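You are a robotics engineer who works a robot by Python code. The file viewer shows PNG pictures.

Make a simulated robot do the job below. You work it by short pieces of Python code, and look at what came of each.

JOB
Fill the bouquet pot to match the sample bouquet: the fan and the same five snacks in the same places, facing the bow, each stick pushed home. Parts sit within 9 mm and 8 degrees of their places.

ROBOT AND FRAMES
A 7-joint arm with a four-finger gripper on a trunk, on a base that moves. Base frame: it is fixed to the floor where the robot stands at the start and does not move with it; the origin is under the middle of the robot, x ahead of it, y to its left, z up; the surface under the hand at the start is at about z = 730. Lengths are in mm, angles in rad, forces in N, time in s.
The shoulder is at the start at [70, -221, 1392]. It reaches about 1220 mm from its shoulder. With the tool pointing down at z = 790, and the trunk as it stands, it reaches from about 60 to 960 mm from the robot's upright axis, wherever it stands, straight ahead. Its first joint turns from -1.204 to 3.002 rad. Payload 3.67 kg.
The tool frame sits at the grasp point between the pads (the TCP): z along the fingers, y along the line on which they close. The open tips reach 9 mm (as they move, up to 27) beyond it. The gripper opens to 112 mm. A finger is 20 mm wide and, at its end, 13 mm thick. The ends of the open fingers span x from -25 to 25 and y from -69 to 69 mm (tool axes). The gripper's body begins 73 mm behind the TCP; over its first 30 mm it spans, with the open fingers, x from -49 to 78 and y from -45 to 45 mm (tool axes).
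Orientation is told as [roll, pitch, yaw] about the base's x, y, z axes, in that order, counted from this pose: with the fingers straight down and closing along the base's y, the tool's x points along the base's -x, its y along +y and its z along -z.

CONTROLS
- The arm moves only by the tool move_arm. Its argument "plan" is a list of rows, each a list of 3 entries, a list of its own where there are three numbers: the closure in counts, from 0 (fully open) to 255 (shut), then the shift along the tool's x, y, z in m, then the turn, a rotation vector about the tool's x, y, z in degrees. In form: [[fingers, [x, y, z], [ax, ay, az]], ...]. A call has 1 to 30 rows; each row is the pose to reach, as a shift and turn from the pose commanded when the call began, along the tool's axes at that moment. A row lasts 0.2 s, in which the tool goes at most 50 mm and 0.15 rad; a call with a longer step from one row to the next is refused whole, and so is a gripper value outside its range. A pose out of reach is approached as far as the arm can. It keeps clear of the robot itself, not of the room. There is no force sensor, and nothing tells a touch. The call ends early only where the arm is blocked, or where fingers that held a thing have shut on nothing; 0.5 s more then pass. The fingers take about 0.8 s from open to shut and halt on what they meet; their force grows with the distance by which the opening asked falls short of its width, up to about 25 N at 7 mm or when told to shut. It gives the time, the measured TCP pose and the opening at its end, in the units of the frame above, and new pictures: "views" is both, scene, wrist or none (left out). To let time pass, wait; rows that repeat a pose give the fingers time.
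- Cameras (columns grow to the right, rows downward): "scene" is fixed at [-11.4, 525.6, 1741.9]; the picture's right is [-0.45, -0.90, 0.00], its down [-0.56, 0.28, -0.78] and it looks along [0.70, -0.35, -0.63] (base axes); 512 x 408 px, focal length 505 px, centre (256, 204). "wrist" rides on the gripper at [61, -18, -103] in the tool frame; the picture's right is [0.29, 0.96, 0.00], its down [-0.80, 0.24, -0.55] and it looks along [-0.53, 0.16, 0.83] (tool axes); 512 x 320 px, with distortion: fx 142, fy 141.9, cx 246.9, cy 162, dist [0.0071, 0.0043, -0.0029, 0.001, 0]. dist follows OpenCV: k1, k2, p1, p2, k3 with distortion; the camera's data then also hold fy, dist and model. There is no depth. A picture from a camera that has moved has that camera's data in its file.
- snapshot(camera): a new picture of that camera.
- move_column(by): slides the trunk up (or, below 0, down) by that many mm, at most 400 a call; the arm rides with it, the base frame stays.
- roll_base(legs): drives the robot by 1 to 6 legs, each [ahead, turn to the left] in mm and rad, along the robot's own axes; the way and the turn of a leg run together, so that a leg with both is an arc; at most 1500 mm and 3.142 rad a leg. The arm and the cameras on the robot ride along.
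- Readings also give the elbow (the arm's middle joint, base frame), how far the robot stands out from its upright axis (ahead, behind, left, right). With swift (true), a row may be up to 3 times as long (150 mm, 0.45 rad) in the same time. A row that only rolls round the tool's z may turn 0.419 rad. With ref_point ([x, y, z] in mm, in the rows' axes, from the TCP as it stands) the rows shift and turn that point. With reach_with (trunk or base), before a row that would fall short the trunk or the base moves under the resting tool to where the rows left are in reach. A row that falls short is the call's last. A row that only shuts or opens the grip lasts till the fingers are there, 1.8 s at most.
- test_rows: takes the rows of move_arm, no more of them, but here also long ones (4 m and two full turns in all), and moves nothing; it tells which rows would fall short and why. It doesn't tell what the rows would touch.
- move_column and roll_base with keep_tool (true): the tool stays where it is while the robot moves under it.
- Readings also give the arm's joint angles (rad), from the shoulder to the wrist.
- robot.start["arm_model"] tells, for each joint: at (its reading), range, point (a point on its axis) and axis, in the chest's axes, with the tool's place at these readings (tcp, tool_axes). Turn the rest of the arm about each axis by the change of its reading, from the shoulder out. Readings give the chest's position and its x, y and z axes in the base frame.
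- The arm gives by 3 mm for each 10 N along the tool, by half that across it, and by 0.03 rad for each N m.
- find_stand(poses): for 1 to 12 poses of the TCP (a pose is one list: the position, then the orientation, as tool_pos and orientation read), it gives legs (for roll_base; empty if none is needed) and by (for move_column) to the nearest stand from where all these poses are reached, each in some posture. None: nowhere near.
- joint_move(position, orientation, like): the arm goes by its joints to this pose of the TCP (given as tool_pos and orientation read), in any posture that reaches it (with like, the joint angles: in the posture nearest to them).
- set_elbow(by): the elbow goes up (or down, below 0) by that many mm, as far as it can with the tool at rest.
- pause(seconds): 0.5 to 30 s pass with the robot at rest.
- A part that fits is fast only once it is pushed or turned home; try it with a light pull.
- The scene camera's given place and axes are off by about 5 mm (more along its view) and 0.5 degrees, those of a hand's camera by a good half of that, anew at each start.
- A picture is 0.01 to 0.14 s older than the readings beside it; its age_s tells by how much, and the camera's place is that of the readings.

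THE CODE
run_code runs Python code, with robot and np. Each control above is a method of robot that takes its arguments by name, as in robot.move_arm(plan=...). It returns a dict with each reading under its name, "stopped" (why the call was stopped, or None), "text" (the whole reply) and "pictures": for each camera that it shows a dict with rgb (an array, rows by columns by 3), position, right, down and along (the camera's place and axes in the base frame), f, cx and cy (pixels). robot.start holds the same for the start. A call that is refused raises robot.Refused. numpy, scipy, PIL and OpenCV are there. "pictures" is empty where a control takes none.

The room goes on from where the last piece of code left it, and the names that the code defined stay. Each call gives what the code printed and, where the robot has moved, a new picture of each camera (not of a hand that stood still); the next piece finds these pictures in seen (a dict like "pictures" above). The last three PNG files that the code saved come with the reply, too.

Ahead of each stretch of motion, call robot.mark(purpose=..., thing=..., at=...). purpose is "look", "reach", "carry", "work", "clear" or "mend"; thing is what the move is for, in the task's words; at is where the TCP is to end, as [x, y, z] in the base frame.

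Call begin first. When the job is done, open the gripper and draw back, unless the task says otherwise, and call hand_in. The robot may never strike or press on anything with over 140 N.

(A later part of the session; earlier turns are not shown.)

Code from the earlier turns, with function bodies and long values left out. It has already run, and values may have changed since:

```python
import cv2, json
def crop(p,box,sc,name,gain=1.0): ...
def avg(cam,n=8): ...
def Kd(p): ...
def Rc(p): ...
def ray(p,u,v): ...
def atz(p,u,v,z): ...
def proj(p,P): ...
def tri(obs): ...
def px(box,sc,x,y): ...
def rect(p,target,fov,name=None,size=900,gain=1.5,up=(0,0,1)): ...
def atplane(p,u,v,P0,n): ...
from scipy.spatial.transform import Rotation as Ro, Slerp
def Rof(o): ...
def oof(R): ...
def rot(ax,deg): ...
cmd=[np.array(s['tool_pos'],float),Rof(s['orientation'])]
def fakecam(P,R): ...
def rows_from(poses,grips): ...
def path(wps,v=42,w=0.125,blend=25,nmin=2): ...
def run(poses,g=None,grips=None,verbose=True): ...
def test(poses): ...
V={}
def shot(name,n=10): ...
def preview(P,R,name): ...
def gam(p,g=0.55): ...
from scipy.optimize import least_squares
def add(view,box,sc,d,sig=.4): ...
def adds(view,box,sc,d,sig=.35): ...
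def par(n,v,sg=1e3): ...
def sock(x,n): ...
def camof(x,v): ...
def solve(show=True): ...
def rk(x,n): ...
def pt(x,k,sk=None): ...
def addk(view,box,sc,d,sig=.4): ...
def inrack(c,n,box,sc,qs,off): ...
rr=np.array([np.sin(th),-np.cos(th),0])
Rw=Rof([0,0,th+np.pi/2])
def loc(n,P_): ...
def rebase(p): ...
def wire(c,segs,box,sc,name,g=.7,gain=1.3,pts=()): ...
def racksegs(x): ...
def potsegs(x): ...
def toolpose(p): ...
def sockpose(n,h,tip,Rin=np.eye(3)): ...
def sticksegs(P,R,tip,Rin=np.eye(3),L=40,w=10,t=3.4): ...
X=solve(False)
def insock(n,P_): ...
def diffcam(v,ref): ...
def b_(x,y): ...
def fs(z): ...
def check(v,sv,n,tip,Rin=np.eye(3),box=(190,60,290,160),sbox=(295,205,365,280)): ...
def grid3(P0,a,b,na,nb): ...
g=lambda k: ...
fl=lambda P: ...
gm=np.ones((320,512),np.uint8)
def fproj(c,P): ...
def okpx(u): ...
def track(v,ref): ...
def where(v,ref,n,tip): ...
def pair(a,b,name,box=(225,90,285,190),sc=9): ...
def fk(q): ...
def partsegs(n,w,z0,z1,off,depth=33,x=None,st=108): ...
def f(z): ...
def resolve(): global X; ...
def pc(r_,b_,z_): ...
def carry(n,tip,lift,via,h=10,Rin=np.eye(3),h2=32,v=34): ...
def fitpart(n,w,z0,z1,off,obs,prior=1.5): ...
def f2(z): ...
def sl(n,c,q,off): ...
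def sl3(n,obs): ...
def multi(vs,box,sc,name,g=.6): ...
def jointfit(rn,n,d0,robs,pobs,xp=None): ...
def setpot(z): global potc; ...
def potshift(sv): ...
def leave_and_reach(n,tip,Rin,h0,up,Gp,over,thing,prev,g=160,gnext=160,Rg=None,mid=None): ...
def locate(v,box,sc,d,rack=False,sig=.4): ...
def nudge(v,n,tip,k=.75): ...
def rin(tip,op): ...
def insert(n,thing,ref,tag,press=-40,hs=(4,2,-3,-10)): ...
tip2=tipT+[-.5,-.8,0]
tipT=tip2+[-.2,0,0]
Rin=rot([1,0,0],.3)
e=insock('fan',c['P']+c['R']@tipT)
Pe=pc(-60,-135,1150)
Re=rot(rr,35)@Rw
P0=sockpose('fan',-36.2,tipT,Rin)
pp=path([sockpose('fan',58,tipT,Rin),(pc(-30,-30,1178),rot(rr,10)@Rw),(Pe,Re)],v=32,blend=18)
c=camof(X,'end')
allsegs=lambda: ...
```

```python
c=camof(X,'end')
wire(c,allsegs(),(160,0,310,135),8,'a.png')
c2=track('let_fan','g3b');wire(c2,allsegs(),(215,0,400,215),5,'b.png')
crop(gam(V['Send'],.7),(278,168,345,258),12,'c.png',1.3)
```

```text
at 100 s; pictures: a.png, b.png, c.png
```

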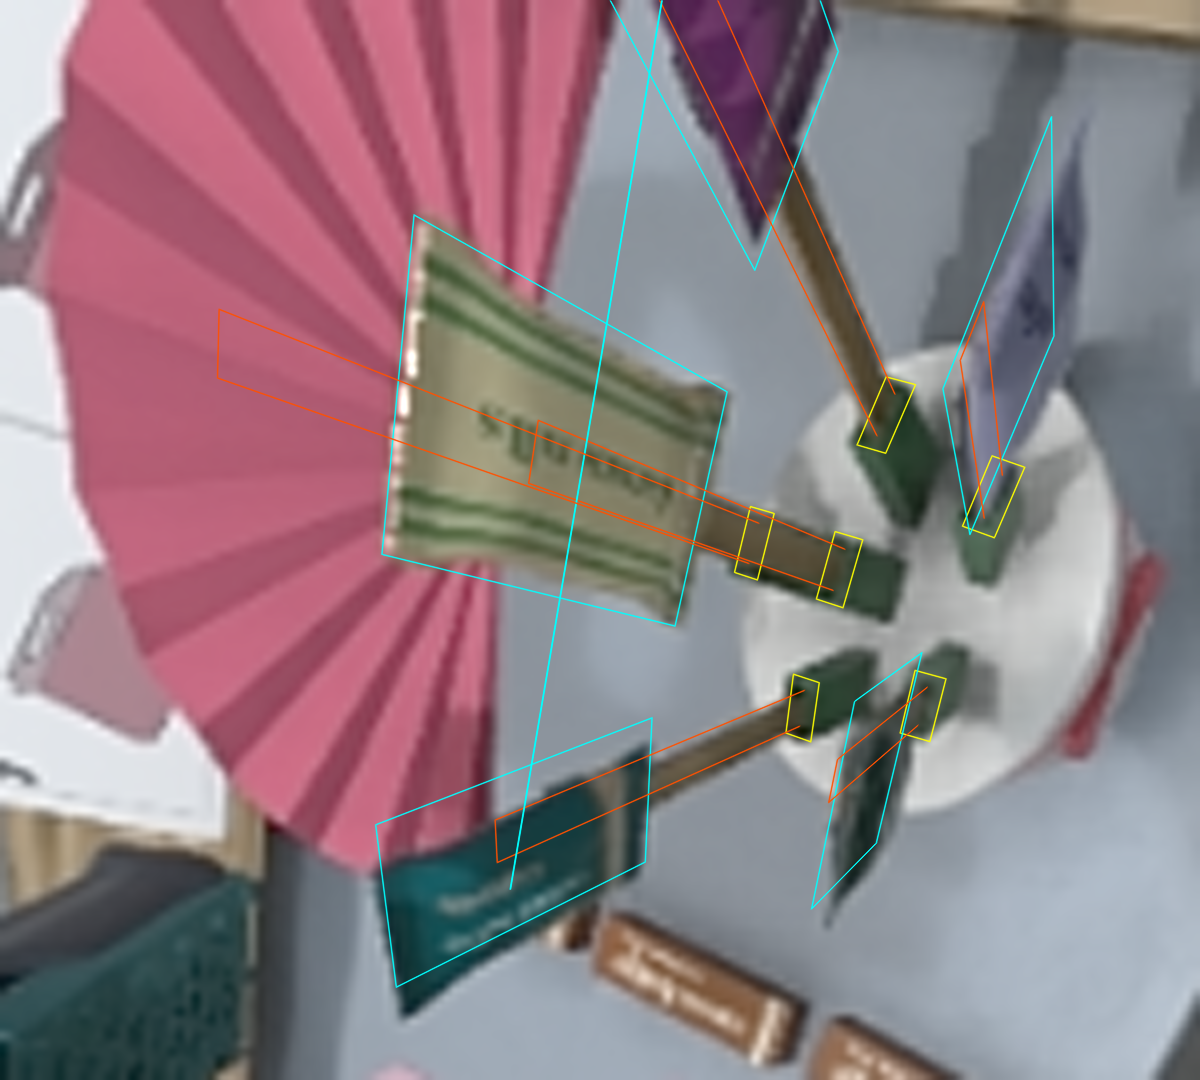

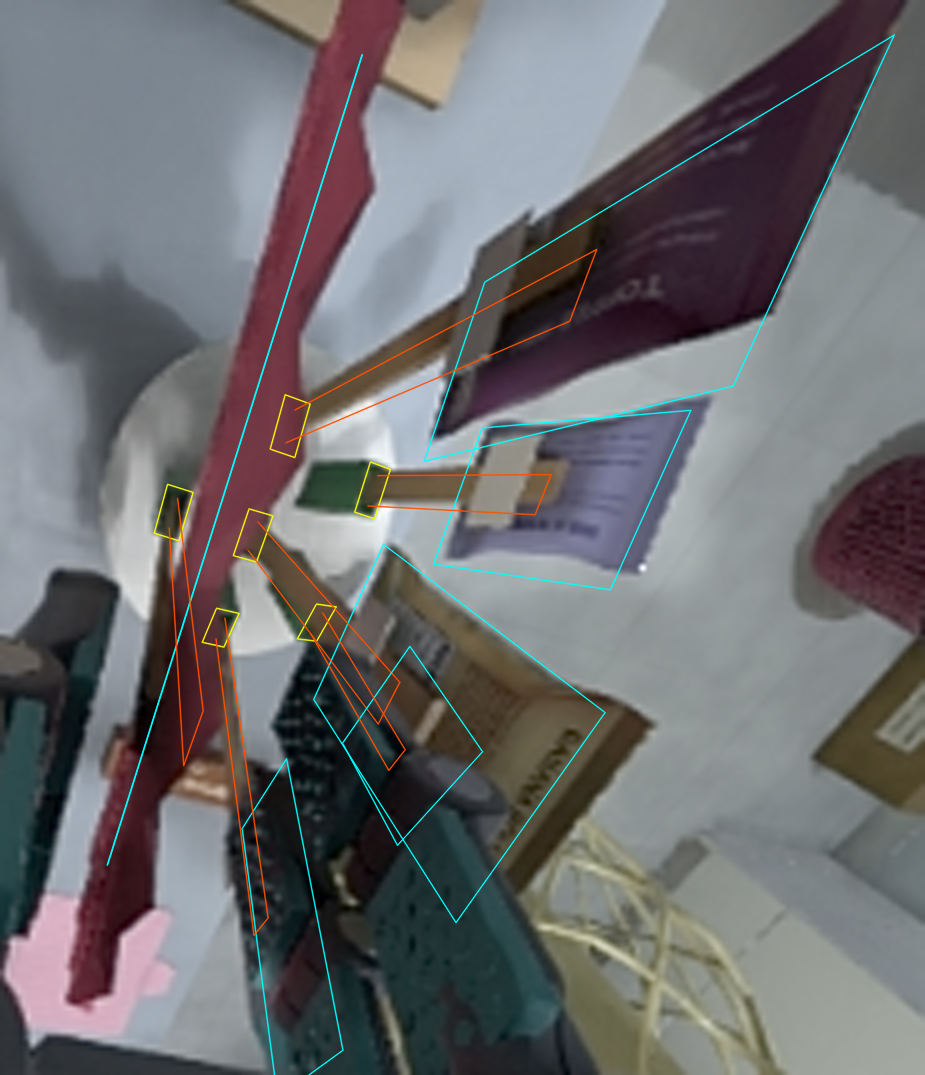

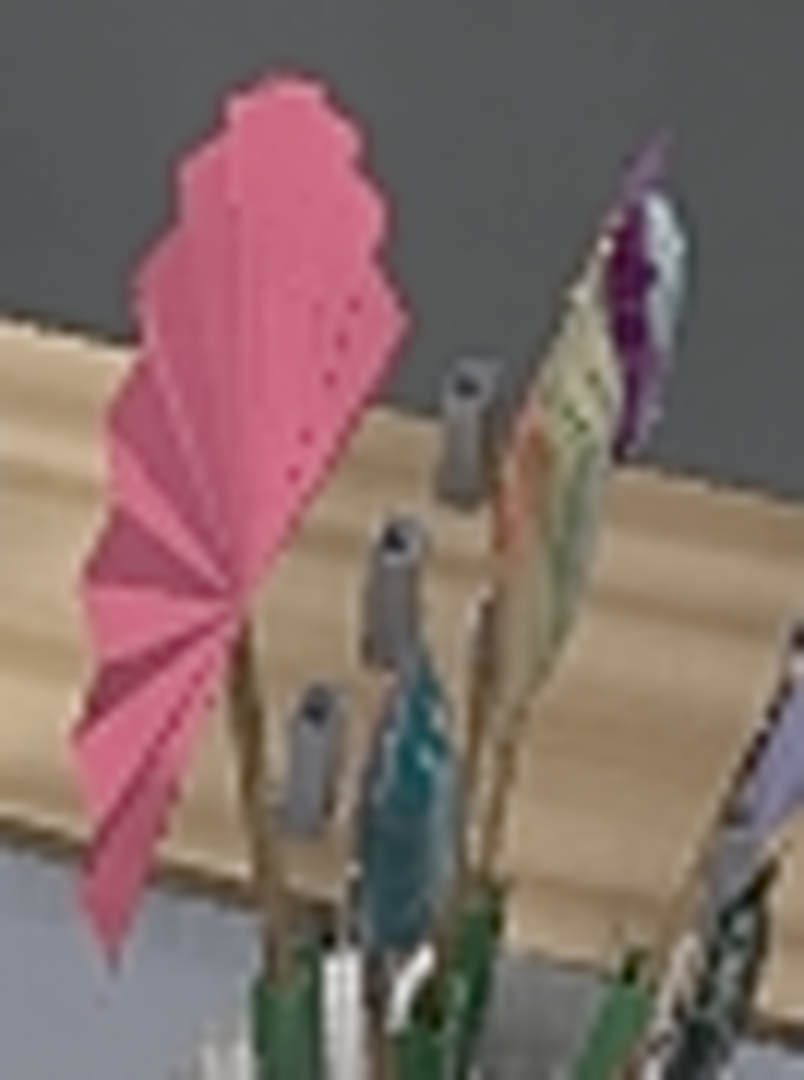

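```python
def report(n,z,hc): 
    R=Ro.from_rotvec(np.radians(z[3:6]));d=z[:3]+R.apply([0,-6,hc])-[0,-6,hc-34.5];print('  ==>',n,'angle',np.degrees(R.magnitude()).round(1),'depth',z[2].round(1),'offset at',hc,d.round(1),np.linalg.norm(d).round(1))
z=jointfit('teal','L',(36,117,205,-7),[('A',(0,0),8,dict(TR=(213,374),TL=(485,677),BR=(910,408),BL=(1027,622))),('C',(130,0),5,dict(BL=(138,281))),('V1',(150,20),5.5,dict(BR=(641,485)))],
 [('end',(160,0),8,dict(TR=(374,875),TL=(403,1022),BR=(648,742),BL=(642,882))),('let_L',(215,85),7,dict(BR=(328,200),TL=(242,848)))]);report('L',z,161)
z=jointfit('purple','R',(36.5,117,194,-8),[('A',(0,0),8,dict(TR=(718,858),BR=(1112,767),BL=(1205,928))),('C',(130,0),5,dict(BR=(148,455),BL=(160,632))),('X1',(150,20),5.5,dict(BR=(637,490),TL=(622,920)))],
 [('end',(160,0),8,dict(BL=(757,243),BR=(842,15))),('let_fan',(215,0),5,dict(BL=(433,443),TL=(772,317))),('let_R',(215,85),7,dict(TL=(275,685)))]);report('R',z,156)
z=jointfit('tan','M',(44,117,207,-7.5),[('A',(0,0),8,dict(BL=(800,232))),('V1',(150,20),5.5,dict(BL=(685,343),TL=(937,457))),('Z1',(150,50),5.5,dict(BR=(620,300),TL=(598,858),TR=(775,545)))],
 [('end',(160,0),8,dict(TR=(421,217),TL=(388,556),BR=(731,390),BL=(680,628))),('let_fan',(215,0),5,dict(BR=(397,550),TR=(657,722)))]);report('M',z,162)
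base,M,top=sock(X,'fan');P_,M_=rk(X,'fan');cS=camof(X,'S');ce=camof(X,'end');cl=camof(X,'let_fan')
def f(z):
    w,z0,zh,off=z[6:10];Cc=np.array([[0,off,zh],[-w,off+z[13],z0],[w,off+z[14],z0]]);res=[]
    R=M@Ro.from_rotvec(np.radians(z[3:6])).as_matrix();P0=top+M@z[:3];Rr=M_@Ro.from_rotvec(np.radians(z[10:13])).as_matrix()
    res+=list((proj(cS,P0+Cc@R.T)-[px((278,168),12,*q) for q in[(238,600),(112,980),(412,320)]]).ravel()/.5)
    res+=list((proj(cS,P_+Cc@Rr.T)-[px((258,140),11,*q) for q in[(212,435),(97,668),(358,240)]]).ravel()/.5)
    res+=list((proj(camof(X,'Z1'),P_+Cc[[0,2]]@Rr.T)-[px((20,35),5,*q) for q in[(632,583),(630,78)]]).ravel()/.8)
    res+=list((proj(camof(X,'V1'),P_+Cc[[0]]@Rr.T)-[px((0,0),5,703,470)]).ravel()/.8)
    res+=list((proj(camof(X,'f1'),P_+Rr@[0,0,200])-[px((150,0),5,570,748)]).ravel()/1.5)
    lc=lambda q:R.T@(atplane(ce,*px((160,0),8,*q),P0+R[:,1]*off,R[:,1])-P0)
    res+=[(np.linalg.norm((lc(q)-Cc[0]))-np.hypot(w,z0-zh))/2.5 for q in[(66,62),(60,145),(46,280),(62,360),(76,490),(112,570),(140,655),(232,778),(305,835)]]
    for q,i in[((497,600),1),((494,800),1),((545,290),2),((612,20),2)]:
        a=(lc(q)-Cc[0])[[0,2]];b=(Cc[i]-Cc[0])[[0,2]];res.append((a[0]*b[1]-a[1]*b[0])/np.linalg.norm(b)/2)
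    return np.r_[res,z[:2]/.6,z[13:]/3]
r=least_squares(f,[0,0,-34.5,0,0,0,99,111,124,-5,2,0,0,0,0],loss='soft_l1');print(r.x,r.fun.round(1),np.sqrt(np.diag(np.linalg.inv(r.jac.T@r.jac)))[:6]);report('fan',r.x,125)
```

```text
L pot pose [  0.311   0.091 -32.092  -0.321  -2.247   0.601] ± 1.0 rack [ 0.059 -0.089  1.17   0.04  -1.191] dims [ 35.922 116.531 204.031  -9.459] 
 res [ 0.4 -1.7 -0.2 -0.4  0.2 -0.4  1.  -0.4 -0.3  1.5 -0.   0.5  0.5 -0.9
 -0.4  0.9 -0.6 -0.4  0.4 -0.1  0.1 -0.3 -0.5  0.8  0.4  0.1  0.1 -0.1]
  ==> L angle 2.3 depth -32.1 offset at 161 [-5.9  1.   2.3] 6.5
R pot pose [ -0.426   0.254 -32.817  -0.152   2.394   2.796] ± 0.7 rack [-0.276 -0.282  1.624  0.009  1.218] dims [ 37.6   115.978 193.138  -7.905] 
 res [ 0.9 -0.6  0.3  0.4  0.4 -0.9 -0.1  0.2 -0.3  0.2  0.7 -0.7  0.  -0.6
  0.7  0.2 -0.5 -1.5 -0.3 -1.1  0.1  1.9 -0.   0.8 -0.5  0.3 -0.3 -0.4]
  ==> R angle 3.7 depth -32.8 offset at 156 [6.4 0.8 1.6] 6.6
M pot pose [ -0.231  -0.033 -32.98    1.865   0.204  -0.314] ± 0.8 rack [-0.081  0.036  2.348  0.063 -0.961] dims [ 44.485 117.179 209.668  -6.477] 
 res [ 0.5 -2.8 -0.2  0.2  0.8  0.  -0.   0.1 -0.4 -1.1 -0.3  1.9 -0.6  0.2
 -0.6 -1.3 -0.1  0.2  3.   1.4  1.2  0.1 -0.6 -0.4 -0.3 -0.  -0.1  0. ]
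  ==> M angle 1.9 depth -33.0 offset at 162 [ 0.3 -5.3  1.2] 5.5
[  0.196  -0.1   -34.556  -1.981  -0.521  -0.547  99.765 121.001 126.446
  -2.294   1.795   0.036  -0.883  -5.225  -3.833] [ 1.2  1.1 -0.  -0.3 -0.1  1.   1.1 -1.3 -0.6  1.2  0.5  1.2  0.9  1.7
 -0.2 -0.4 -0.2 -0.8 -0.3  0.3  0.5  0.1  0.6 -0.1  0.6 -0.2  0.5 -0.1
 -0.5 -0.3 -3.5  0.7  3.   0.3 -0.2 -1.7 -1.3] [0.631 0.609 1.908 0.746 0.589 2.097]
  ==> fan angle 2.1 depth -34.6 offset at 125 [-1.   4.2  0.1] 4.3
at 100 s; pictures: none, as the robot has not moved
```

Request:
hand_in()

```text
Handed in.
```

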